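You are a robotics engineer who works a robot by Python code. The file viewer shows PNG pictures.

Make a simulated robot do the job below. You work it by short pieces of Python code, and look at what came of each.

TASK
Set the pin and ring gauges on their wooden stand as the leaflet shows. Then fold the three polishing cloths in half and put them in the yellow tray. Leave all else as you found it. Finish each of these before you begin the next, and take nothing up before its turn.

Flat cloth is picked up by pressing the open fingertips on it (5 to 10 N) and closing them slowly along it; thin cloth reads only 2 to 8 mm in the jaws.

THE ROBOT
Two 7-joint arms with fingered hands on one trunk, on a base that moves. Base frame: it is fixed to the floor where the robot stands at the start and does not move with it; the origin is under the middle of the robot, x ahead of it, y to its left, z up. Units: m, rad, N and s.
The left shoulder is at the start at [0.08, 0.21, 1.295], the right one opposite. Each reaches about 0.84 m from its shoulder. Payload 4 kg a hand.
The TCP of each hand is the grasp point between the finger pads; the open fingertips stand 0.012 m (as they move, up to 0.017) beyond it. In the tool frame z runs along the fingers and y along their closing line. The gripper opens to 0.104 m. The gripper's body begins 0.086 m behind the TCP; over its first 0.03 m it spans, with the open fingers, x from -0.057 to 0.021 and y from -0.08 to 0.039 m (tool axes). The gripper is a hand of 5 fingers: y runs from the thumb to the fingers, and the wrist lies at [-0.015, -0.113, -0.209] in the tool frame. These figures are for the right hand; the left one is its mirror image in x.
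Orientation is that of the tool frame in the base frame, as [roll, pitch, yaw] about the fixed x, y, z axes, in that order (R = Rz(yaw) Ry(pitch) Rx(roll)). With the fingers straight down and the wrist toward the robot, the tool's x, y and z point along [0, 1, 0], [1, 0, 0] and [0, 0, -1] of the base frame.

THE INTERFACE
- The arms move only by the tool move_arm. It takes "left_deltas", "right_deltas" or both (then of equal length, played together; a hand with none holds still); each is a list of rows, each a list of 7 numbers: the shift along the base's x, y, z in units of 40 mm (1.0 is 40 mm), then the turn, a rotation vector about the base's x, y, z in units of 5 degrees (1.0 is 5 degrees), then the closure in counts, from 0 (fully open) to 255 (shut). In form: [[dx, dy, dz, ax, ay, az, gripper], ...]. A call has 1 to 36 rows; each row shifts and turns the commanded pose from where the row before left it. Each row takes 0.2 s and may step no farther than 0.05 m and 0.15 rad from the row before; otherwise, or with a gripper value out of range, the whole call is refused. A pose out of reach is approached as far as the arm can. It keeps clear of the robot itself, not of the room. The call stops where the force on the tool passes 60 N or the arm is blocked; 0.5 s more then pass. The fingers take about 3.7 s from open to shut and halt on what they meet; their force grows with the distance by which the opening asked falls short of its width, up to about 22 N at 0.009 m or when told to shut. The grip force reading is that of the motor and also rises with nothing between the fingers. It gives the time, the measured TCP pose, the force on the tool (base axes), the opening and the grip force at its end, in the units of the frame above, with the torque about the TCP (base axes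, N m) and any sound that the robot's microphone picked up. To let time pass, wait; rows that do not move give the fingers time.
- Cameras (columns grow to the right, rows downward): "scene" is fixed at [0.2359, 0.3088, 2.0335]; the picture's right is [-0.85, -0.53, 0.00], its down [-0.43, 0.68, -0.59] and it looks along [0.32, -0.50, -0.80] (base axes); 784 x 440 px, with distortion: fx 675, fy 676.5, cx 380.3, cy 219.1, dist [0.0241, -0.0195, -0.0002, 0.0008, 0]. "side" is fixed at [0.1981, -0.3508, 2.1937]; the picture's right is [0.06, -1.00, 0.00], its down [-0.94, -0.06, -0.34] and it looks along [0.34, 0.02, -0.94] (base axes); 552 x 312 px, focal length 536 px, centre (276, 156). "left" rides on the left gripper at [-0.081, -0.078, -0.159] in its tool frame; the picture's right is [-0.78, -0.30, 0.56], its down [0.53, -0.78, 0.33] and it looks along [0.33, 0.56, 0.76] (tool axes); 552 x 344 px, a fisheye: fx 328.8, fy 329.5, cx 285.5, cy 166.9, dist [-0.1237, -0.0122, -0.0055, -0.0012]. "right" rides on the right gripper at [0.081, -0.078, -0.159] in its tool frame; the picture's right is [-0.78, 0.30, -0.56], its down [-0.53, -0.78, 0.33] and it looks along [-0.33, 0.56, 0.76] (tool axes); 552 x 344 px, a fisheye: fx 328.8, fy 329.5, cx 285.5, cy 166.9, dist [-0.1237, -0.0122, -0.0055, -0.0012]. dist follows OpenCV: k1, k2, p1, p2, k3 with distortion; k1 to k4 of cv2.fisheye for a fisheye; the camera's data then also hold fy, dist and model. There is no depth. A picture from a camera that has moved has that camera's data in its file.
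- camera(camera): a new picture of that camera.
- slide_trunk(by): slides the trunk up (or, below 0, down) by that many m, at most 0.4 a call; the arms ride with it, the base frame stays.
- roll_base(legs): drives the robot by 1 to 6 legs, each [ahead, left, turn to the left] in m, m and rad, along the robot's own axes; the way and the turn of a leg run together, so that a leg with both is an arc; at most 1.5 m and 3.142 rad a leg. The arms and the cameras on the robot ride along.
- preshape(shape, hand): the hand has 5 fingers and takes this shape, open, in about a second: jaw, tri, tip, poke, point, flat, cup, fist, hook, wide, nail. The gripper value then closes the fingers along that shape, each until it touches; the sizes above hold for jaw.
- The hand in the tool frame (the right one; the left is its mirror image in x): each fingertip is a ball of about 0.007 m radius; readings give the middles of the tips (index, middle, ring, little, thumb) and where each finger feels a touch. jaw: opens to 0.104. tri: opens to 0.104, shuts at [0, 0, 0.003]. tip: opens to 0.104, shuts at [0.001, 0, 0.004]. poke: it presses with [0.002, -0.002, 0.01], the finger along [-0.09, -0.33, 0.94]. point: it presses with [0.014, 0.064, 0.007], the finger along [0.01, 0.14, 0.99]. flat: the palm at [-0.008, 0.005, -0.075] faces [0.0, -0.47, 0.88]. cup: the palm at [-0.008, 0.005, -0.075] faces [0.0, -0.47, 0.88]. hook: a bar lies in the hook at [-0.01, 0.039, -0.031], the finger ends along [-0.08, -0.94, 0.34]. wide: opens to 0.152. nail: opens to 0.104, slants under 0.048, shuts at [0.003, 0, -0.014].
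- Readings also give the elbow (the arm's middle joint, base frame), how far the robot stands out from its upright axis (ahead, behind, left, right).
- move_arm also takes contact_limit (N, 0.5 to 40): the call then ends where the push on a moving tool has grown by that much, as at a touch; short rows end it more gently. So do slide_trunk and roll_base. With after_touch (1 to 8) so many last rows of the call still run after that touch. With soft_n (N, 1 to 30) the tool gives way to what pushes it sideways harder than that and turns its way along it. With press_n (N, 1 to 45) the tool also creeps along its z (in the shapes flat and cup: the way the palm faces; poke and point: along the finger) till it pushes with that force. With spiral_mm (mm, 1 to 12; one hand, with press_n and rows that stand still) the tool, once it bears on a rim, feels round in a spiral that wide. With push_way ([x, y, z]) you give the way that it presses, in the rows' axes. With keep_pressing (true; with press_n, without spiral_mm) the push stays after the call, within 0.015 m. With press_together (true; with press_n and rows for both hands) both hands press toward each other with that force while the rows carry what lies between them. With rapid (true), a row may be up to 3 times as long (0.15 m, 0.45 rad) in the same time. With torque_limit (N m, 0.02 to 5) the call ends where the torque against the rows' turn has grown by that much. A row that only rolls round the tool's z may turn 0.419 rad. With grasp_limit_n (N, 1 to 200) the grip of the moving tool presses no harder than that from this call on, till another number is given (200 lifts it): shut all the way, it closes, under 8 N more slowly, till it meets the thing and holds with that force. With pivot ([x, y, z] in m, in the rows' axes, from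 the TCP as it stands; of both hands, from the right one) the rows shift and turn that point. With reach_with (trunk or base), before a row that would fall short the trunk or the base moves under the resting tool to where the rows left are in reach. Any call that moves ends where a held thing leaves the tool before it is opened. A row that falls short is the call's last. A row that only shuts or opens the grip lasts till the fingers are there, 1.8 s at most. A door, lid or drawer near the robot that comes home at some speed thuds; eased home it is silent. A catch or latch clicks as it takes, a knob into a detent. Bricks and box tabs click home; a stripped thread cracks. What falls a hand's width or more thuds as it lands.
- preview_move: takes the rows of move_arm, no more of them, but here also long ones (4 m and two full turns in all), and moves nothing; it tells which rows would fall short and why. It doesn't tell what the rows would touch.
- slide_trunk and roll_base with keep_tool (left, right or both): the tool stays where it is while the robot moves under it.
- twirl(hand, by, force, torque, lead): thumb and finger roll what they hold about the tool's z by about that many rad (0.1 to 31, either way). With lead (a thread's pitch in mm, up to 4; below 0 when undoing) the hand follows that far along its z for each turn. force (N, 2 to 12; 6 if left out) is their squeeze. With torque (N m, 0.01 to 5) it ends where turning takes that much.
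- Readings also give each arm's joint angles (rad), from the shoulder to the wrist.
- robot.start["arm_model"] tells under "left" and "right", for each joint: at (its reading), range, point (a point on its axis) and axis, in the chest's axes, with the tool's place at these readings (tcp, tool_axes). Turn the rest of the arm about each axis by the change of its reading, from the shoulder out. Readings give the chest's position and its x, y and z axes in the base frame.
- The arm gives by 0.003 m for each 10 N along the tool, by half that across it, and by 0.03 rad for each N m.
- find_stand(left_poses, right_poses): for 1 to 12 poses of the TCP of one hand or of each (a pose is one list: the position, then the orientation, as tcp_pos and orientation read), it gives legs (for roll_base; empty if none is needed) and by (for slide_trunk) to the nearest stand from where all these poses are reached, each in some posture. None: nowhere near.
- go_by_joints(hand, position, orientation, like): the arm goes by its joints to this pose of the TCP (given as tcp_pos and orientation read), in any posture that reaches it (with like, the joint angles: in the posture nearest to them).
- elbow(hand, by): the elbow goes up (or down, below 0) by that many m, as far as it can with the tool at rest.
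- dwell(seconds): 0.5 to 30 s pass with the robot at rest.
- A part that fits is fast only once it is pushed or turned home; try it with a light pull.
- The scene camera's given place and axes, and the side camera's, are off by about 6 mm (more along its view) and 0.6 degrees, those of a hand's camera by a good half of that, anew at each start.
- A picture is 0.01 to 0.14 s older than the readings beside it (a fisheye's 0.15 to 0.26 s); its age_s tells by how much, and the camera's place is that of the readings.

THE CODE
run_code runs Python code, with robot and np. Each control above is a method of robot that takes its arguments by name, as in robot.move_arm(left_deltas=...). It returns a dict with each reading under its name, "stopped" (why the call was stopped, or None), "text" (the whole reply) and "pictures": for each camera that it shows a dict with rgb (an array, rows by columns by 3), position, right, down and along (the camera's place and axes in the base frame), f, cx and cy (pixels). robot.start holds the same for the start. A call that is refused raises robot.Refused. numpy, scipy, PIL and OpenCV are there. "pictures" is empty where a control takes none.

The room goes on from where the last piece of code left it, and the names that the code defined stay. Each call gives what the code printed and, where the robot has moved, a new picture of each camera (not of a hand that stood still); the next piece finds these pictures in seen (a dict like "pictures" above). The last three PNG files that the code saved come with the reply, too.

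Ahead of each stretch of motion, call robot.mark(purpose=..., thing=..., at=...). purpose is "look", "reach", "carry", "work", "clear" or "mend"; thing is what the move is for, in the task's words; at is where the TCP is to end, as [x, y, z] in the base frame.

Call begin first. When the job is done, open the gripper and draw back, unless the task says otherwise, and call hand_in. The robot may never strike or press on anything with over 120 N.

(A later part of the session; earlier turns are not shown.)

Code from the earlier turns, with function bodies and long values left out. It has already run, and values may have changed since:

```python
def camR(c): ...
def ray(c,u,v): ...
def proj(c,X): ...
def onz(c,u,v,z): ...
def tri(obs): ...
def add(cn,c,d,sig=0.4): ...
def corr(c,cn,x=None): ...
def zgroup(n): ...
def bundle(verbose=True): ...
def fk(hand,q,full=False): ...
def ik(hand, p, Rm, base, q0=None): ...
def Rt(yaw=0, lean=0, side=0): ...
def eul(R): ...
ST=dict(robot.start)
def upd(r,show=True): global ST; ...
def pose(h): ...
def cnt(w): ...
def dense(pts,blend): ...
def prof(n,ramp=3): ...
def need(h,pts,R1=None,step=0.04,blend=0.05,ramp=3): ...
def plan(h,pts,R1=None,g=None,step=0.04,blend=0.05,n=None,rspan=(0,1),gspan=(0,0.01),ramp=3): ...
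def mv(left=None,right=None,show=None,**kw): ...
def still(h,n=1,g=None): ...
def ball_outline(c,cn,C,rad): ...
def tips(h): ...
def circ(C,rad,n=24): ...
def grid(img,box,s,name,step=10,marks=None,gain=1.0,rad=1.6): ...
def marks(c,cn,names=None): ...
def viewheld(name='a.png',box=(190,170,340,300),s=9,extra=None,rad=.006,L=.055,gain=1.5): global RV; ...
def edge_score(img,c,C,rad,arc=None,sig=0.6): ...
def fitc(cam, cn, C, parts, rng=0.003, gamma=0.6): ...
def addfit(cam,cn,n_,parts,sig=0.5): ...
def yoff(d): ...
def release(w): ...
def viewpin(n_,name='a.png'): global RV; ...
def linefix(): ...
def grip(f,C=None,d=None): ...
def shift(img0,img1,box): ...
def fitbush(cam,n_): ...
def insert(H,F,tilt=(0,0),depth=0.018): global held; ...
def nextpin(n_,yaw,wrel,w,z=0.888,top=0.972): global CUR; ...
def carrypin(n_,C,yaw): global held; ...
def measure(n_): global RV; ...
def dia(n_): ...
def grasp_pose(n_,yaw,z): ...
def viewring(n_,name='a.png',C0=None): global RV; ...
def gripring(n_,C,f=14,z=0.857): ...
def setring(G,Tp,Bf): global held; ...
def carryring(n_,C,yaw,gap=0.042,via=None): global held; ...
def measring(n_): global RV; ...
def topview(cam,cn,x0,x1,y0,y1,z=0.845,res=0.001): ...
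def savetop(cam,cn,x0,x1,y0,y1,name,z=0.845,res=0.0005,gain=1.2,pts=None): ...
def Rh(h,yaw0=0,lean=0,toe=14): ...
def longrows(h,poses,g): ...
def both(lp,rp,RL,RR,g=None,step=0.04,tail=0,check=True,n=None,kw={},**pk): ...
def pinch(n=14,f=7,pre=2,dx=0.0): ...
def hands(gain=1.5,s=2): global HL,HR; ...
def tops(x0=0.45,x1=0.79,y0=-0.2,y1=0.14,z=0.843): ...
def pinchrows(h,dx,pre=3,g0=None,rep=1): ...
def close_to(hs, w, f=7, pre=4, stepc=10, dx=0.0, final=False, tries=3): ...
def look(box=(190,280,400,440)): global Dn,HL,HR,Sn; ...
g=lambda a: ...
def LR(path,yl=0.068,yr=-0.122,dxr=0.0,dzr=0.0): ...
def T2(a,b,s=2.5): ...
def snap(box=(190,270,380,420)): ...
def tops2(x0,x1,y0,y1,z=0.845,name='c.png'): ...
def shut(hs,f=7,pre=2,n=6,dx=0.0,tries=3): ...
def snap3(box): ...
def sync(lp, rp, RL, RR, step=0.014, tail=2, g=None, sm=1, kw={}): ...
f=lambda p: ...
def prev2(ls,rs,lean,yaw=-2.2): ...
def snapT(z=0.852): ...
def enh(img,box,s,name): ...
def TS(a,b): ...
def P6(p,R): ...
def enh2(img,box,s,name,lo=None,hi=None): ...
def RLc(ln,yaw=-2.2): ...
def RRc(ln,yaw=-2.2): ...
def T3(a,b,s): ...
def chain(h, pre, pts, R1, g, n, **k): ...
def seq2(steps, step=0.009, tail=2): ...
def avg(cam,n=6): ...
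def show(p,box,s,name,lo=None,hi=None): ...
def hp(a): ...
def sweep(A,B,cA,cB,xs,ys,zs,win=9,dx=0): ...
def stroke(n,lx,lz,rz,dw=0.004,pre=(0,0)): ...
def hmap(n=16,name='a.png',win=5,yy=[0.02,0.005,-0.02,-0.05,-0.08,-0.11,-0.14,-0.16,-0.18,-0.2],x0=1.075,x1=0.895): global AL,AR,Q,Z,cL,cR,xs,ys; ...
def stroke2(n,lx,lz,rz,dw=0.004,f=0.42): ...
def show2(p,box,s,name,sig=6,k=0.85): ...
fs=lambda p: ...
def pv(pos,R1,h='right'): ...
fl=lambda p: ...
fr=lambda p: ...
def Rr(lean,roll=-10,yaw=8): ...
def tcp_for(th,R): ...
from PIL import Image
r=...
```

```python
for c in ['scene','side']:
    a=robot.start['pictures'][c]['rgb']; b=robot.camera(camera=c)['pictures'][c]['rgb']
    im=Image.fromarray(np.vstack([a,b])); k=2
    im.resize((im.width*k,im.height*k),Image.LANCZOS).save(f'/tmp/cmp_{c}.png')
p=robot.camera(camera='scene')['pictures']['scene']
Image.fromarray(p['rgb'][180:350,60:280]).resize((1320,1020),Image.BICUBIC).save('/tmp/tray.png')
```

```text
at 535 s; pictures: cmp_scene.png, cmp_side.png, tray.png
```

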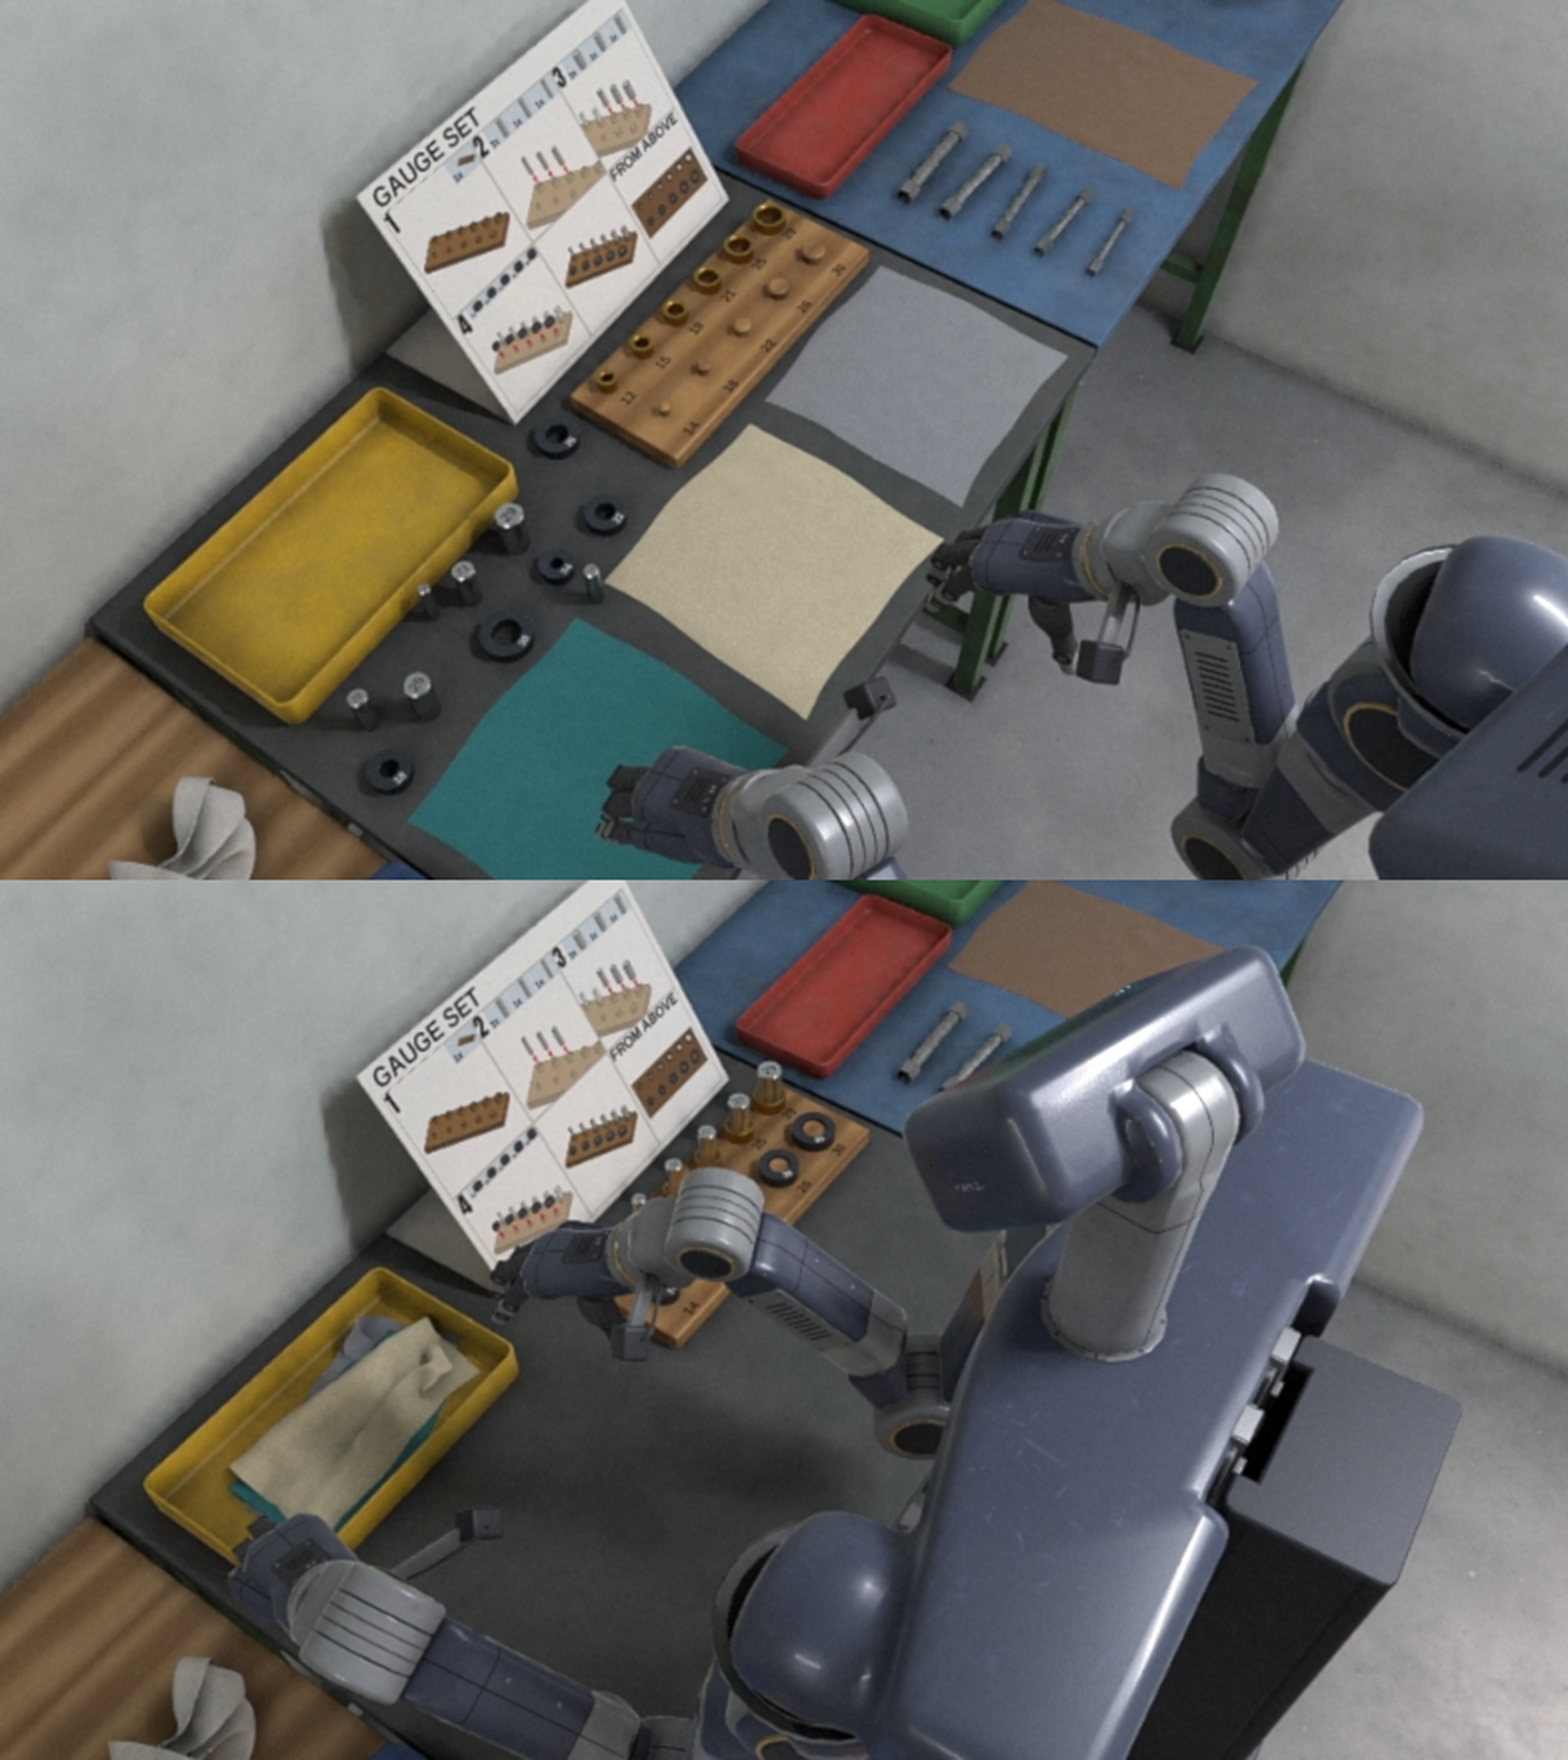

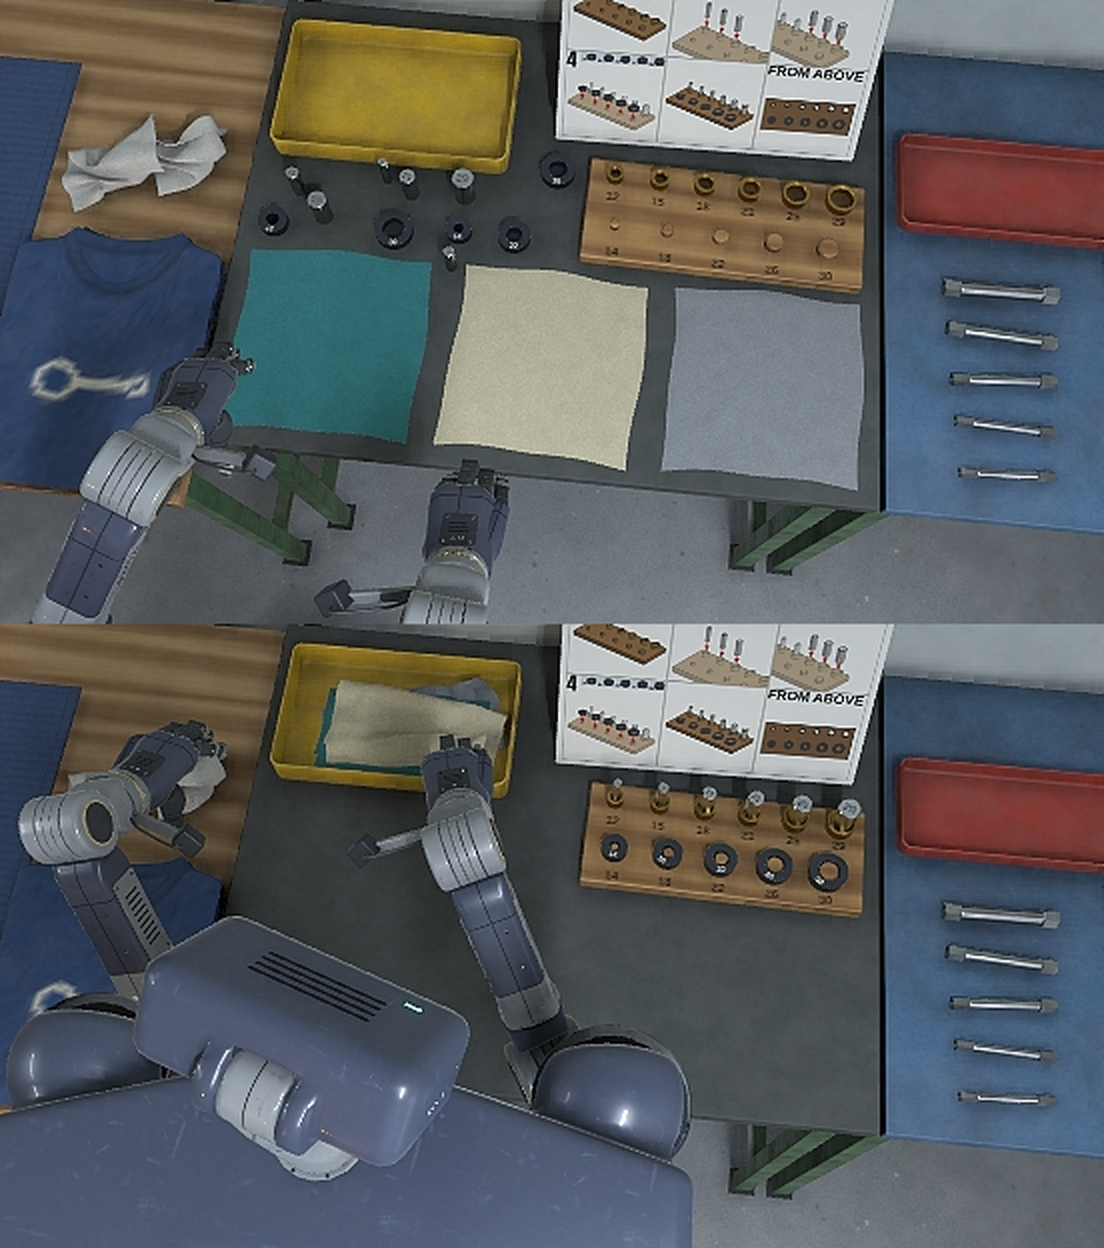

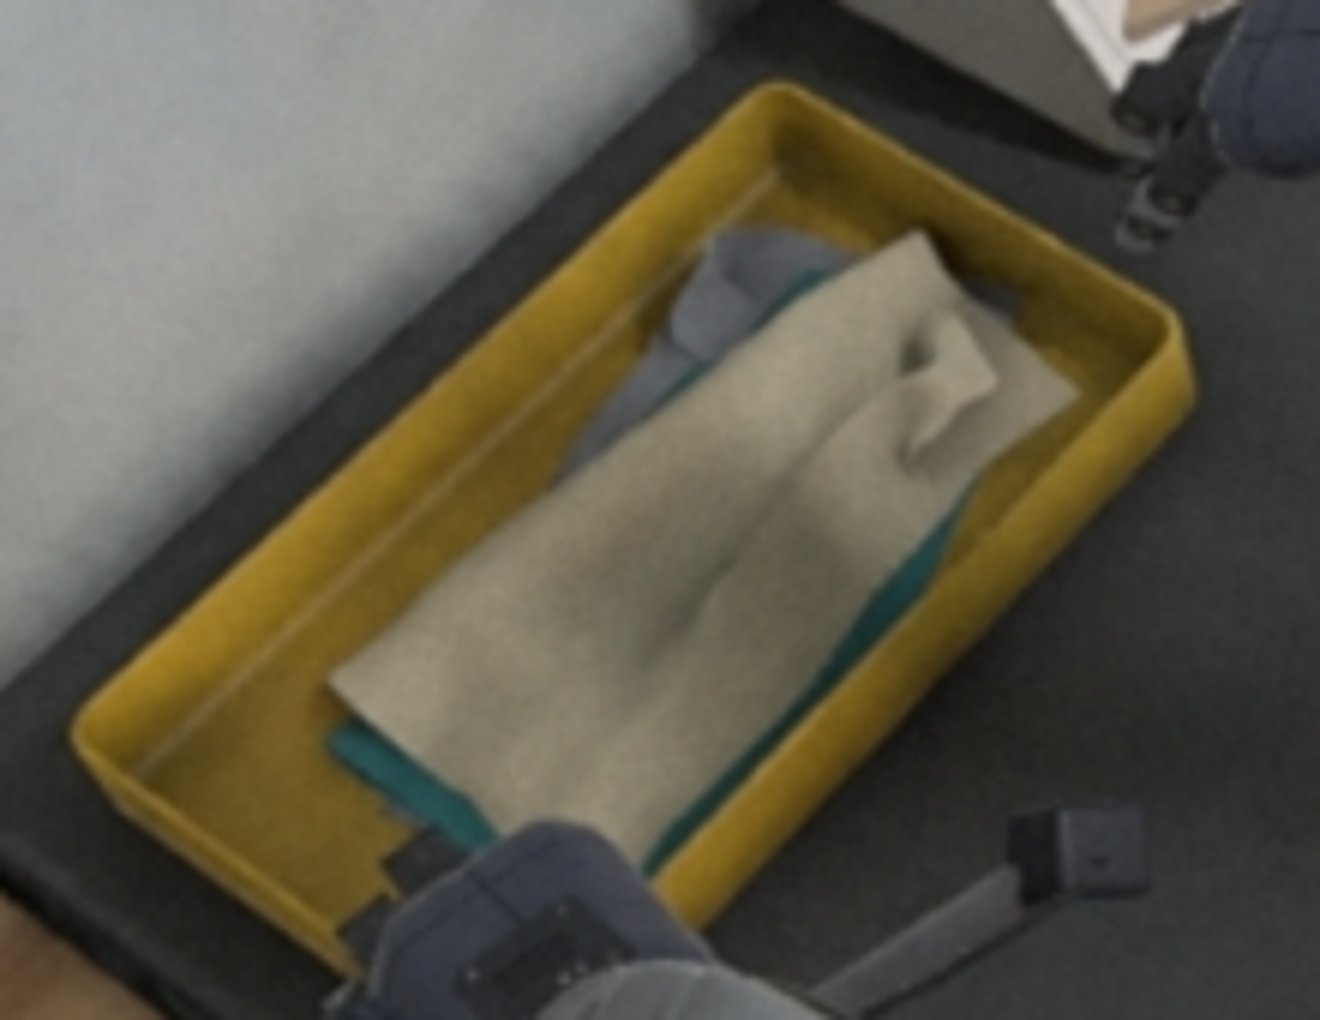

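Request:
hand_in()

```text
Handed in.
```

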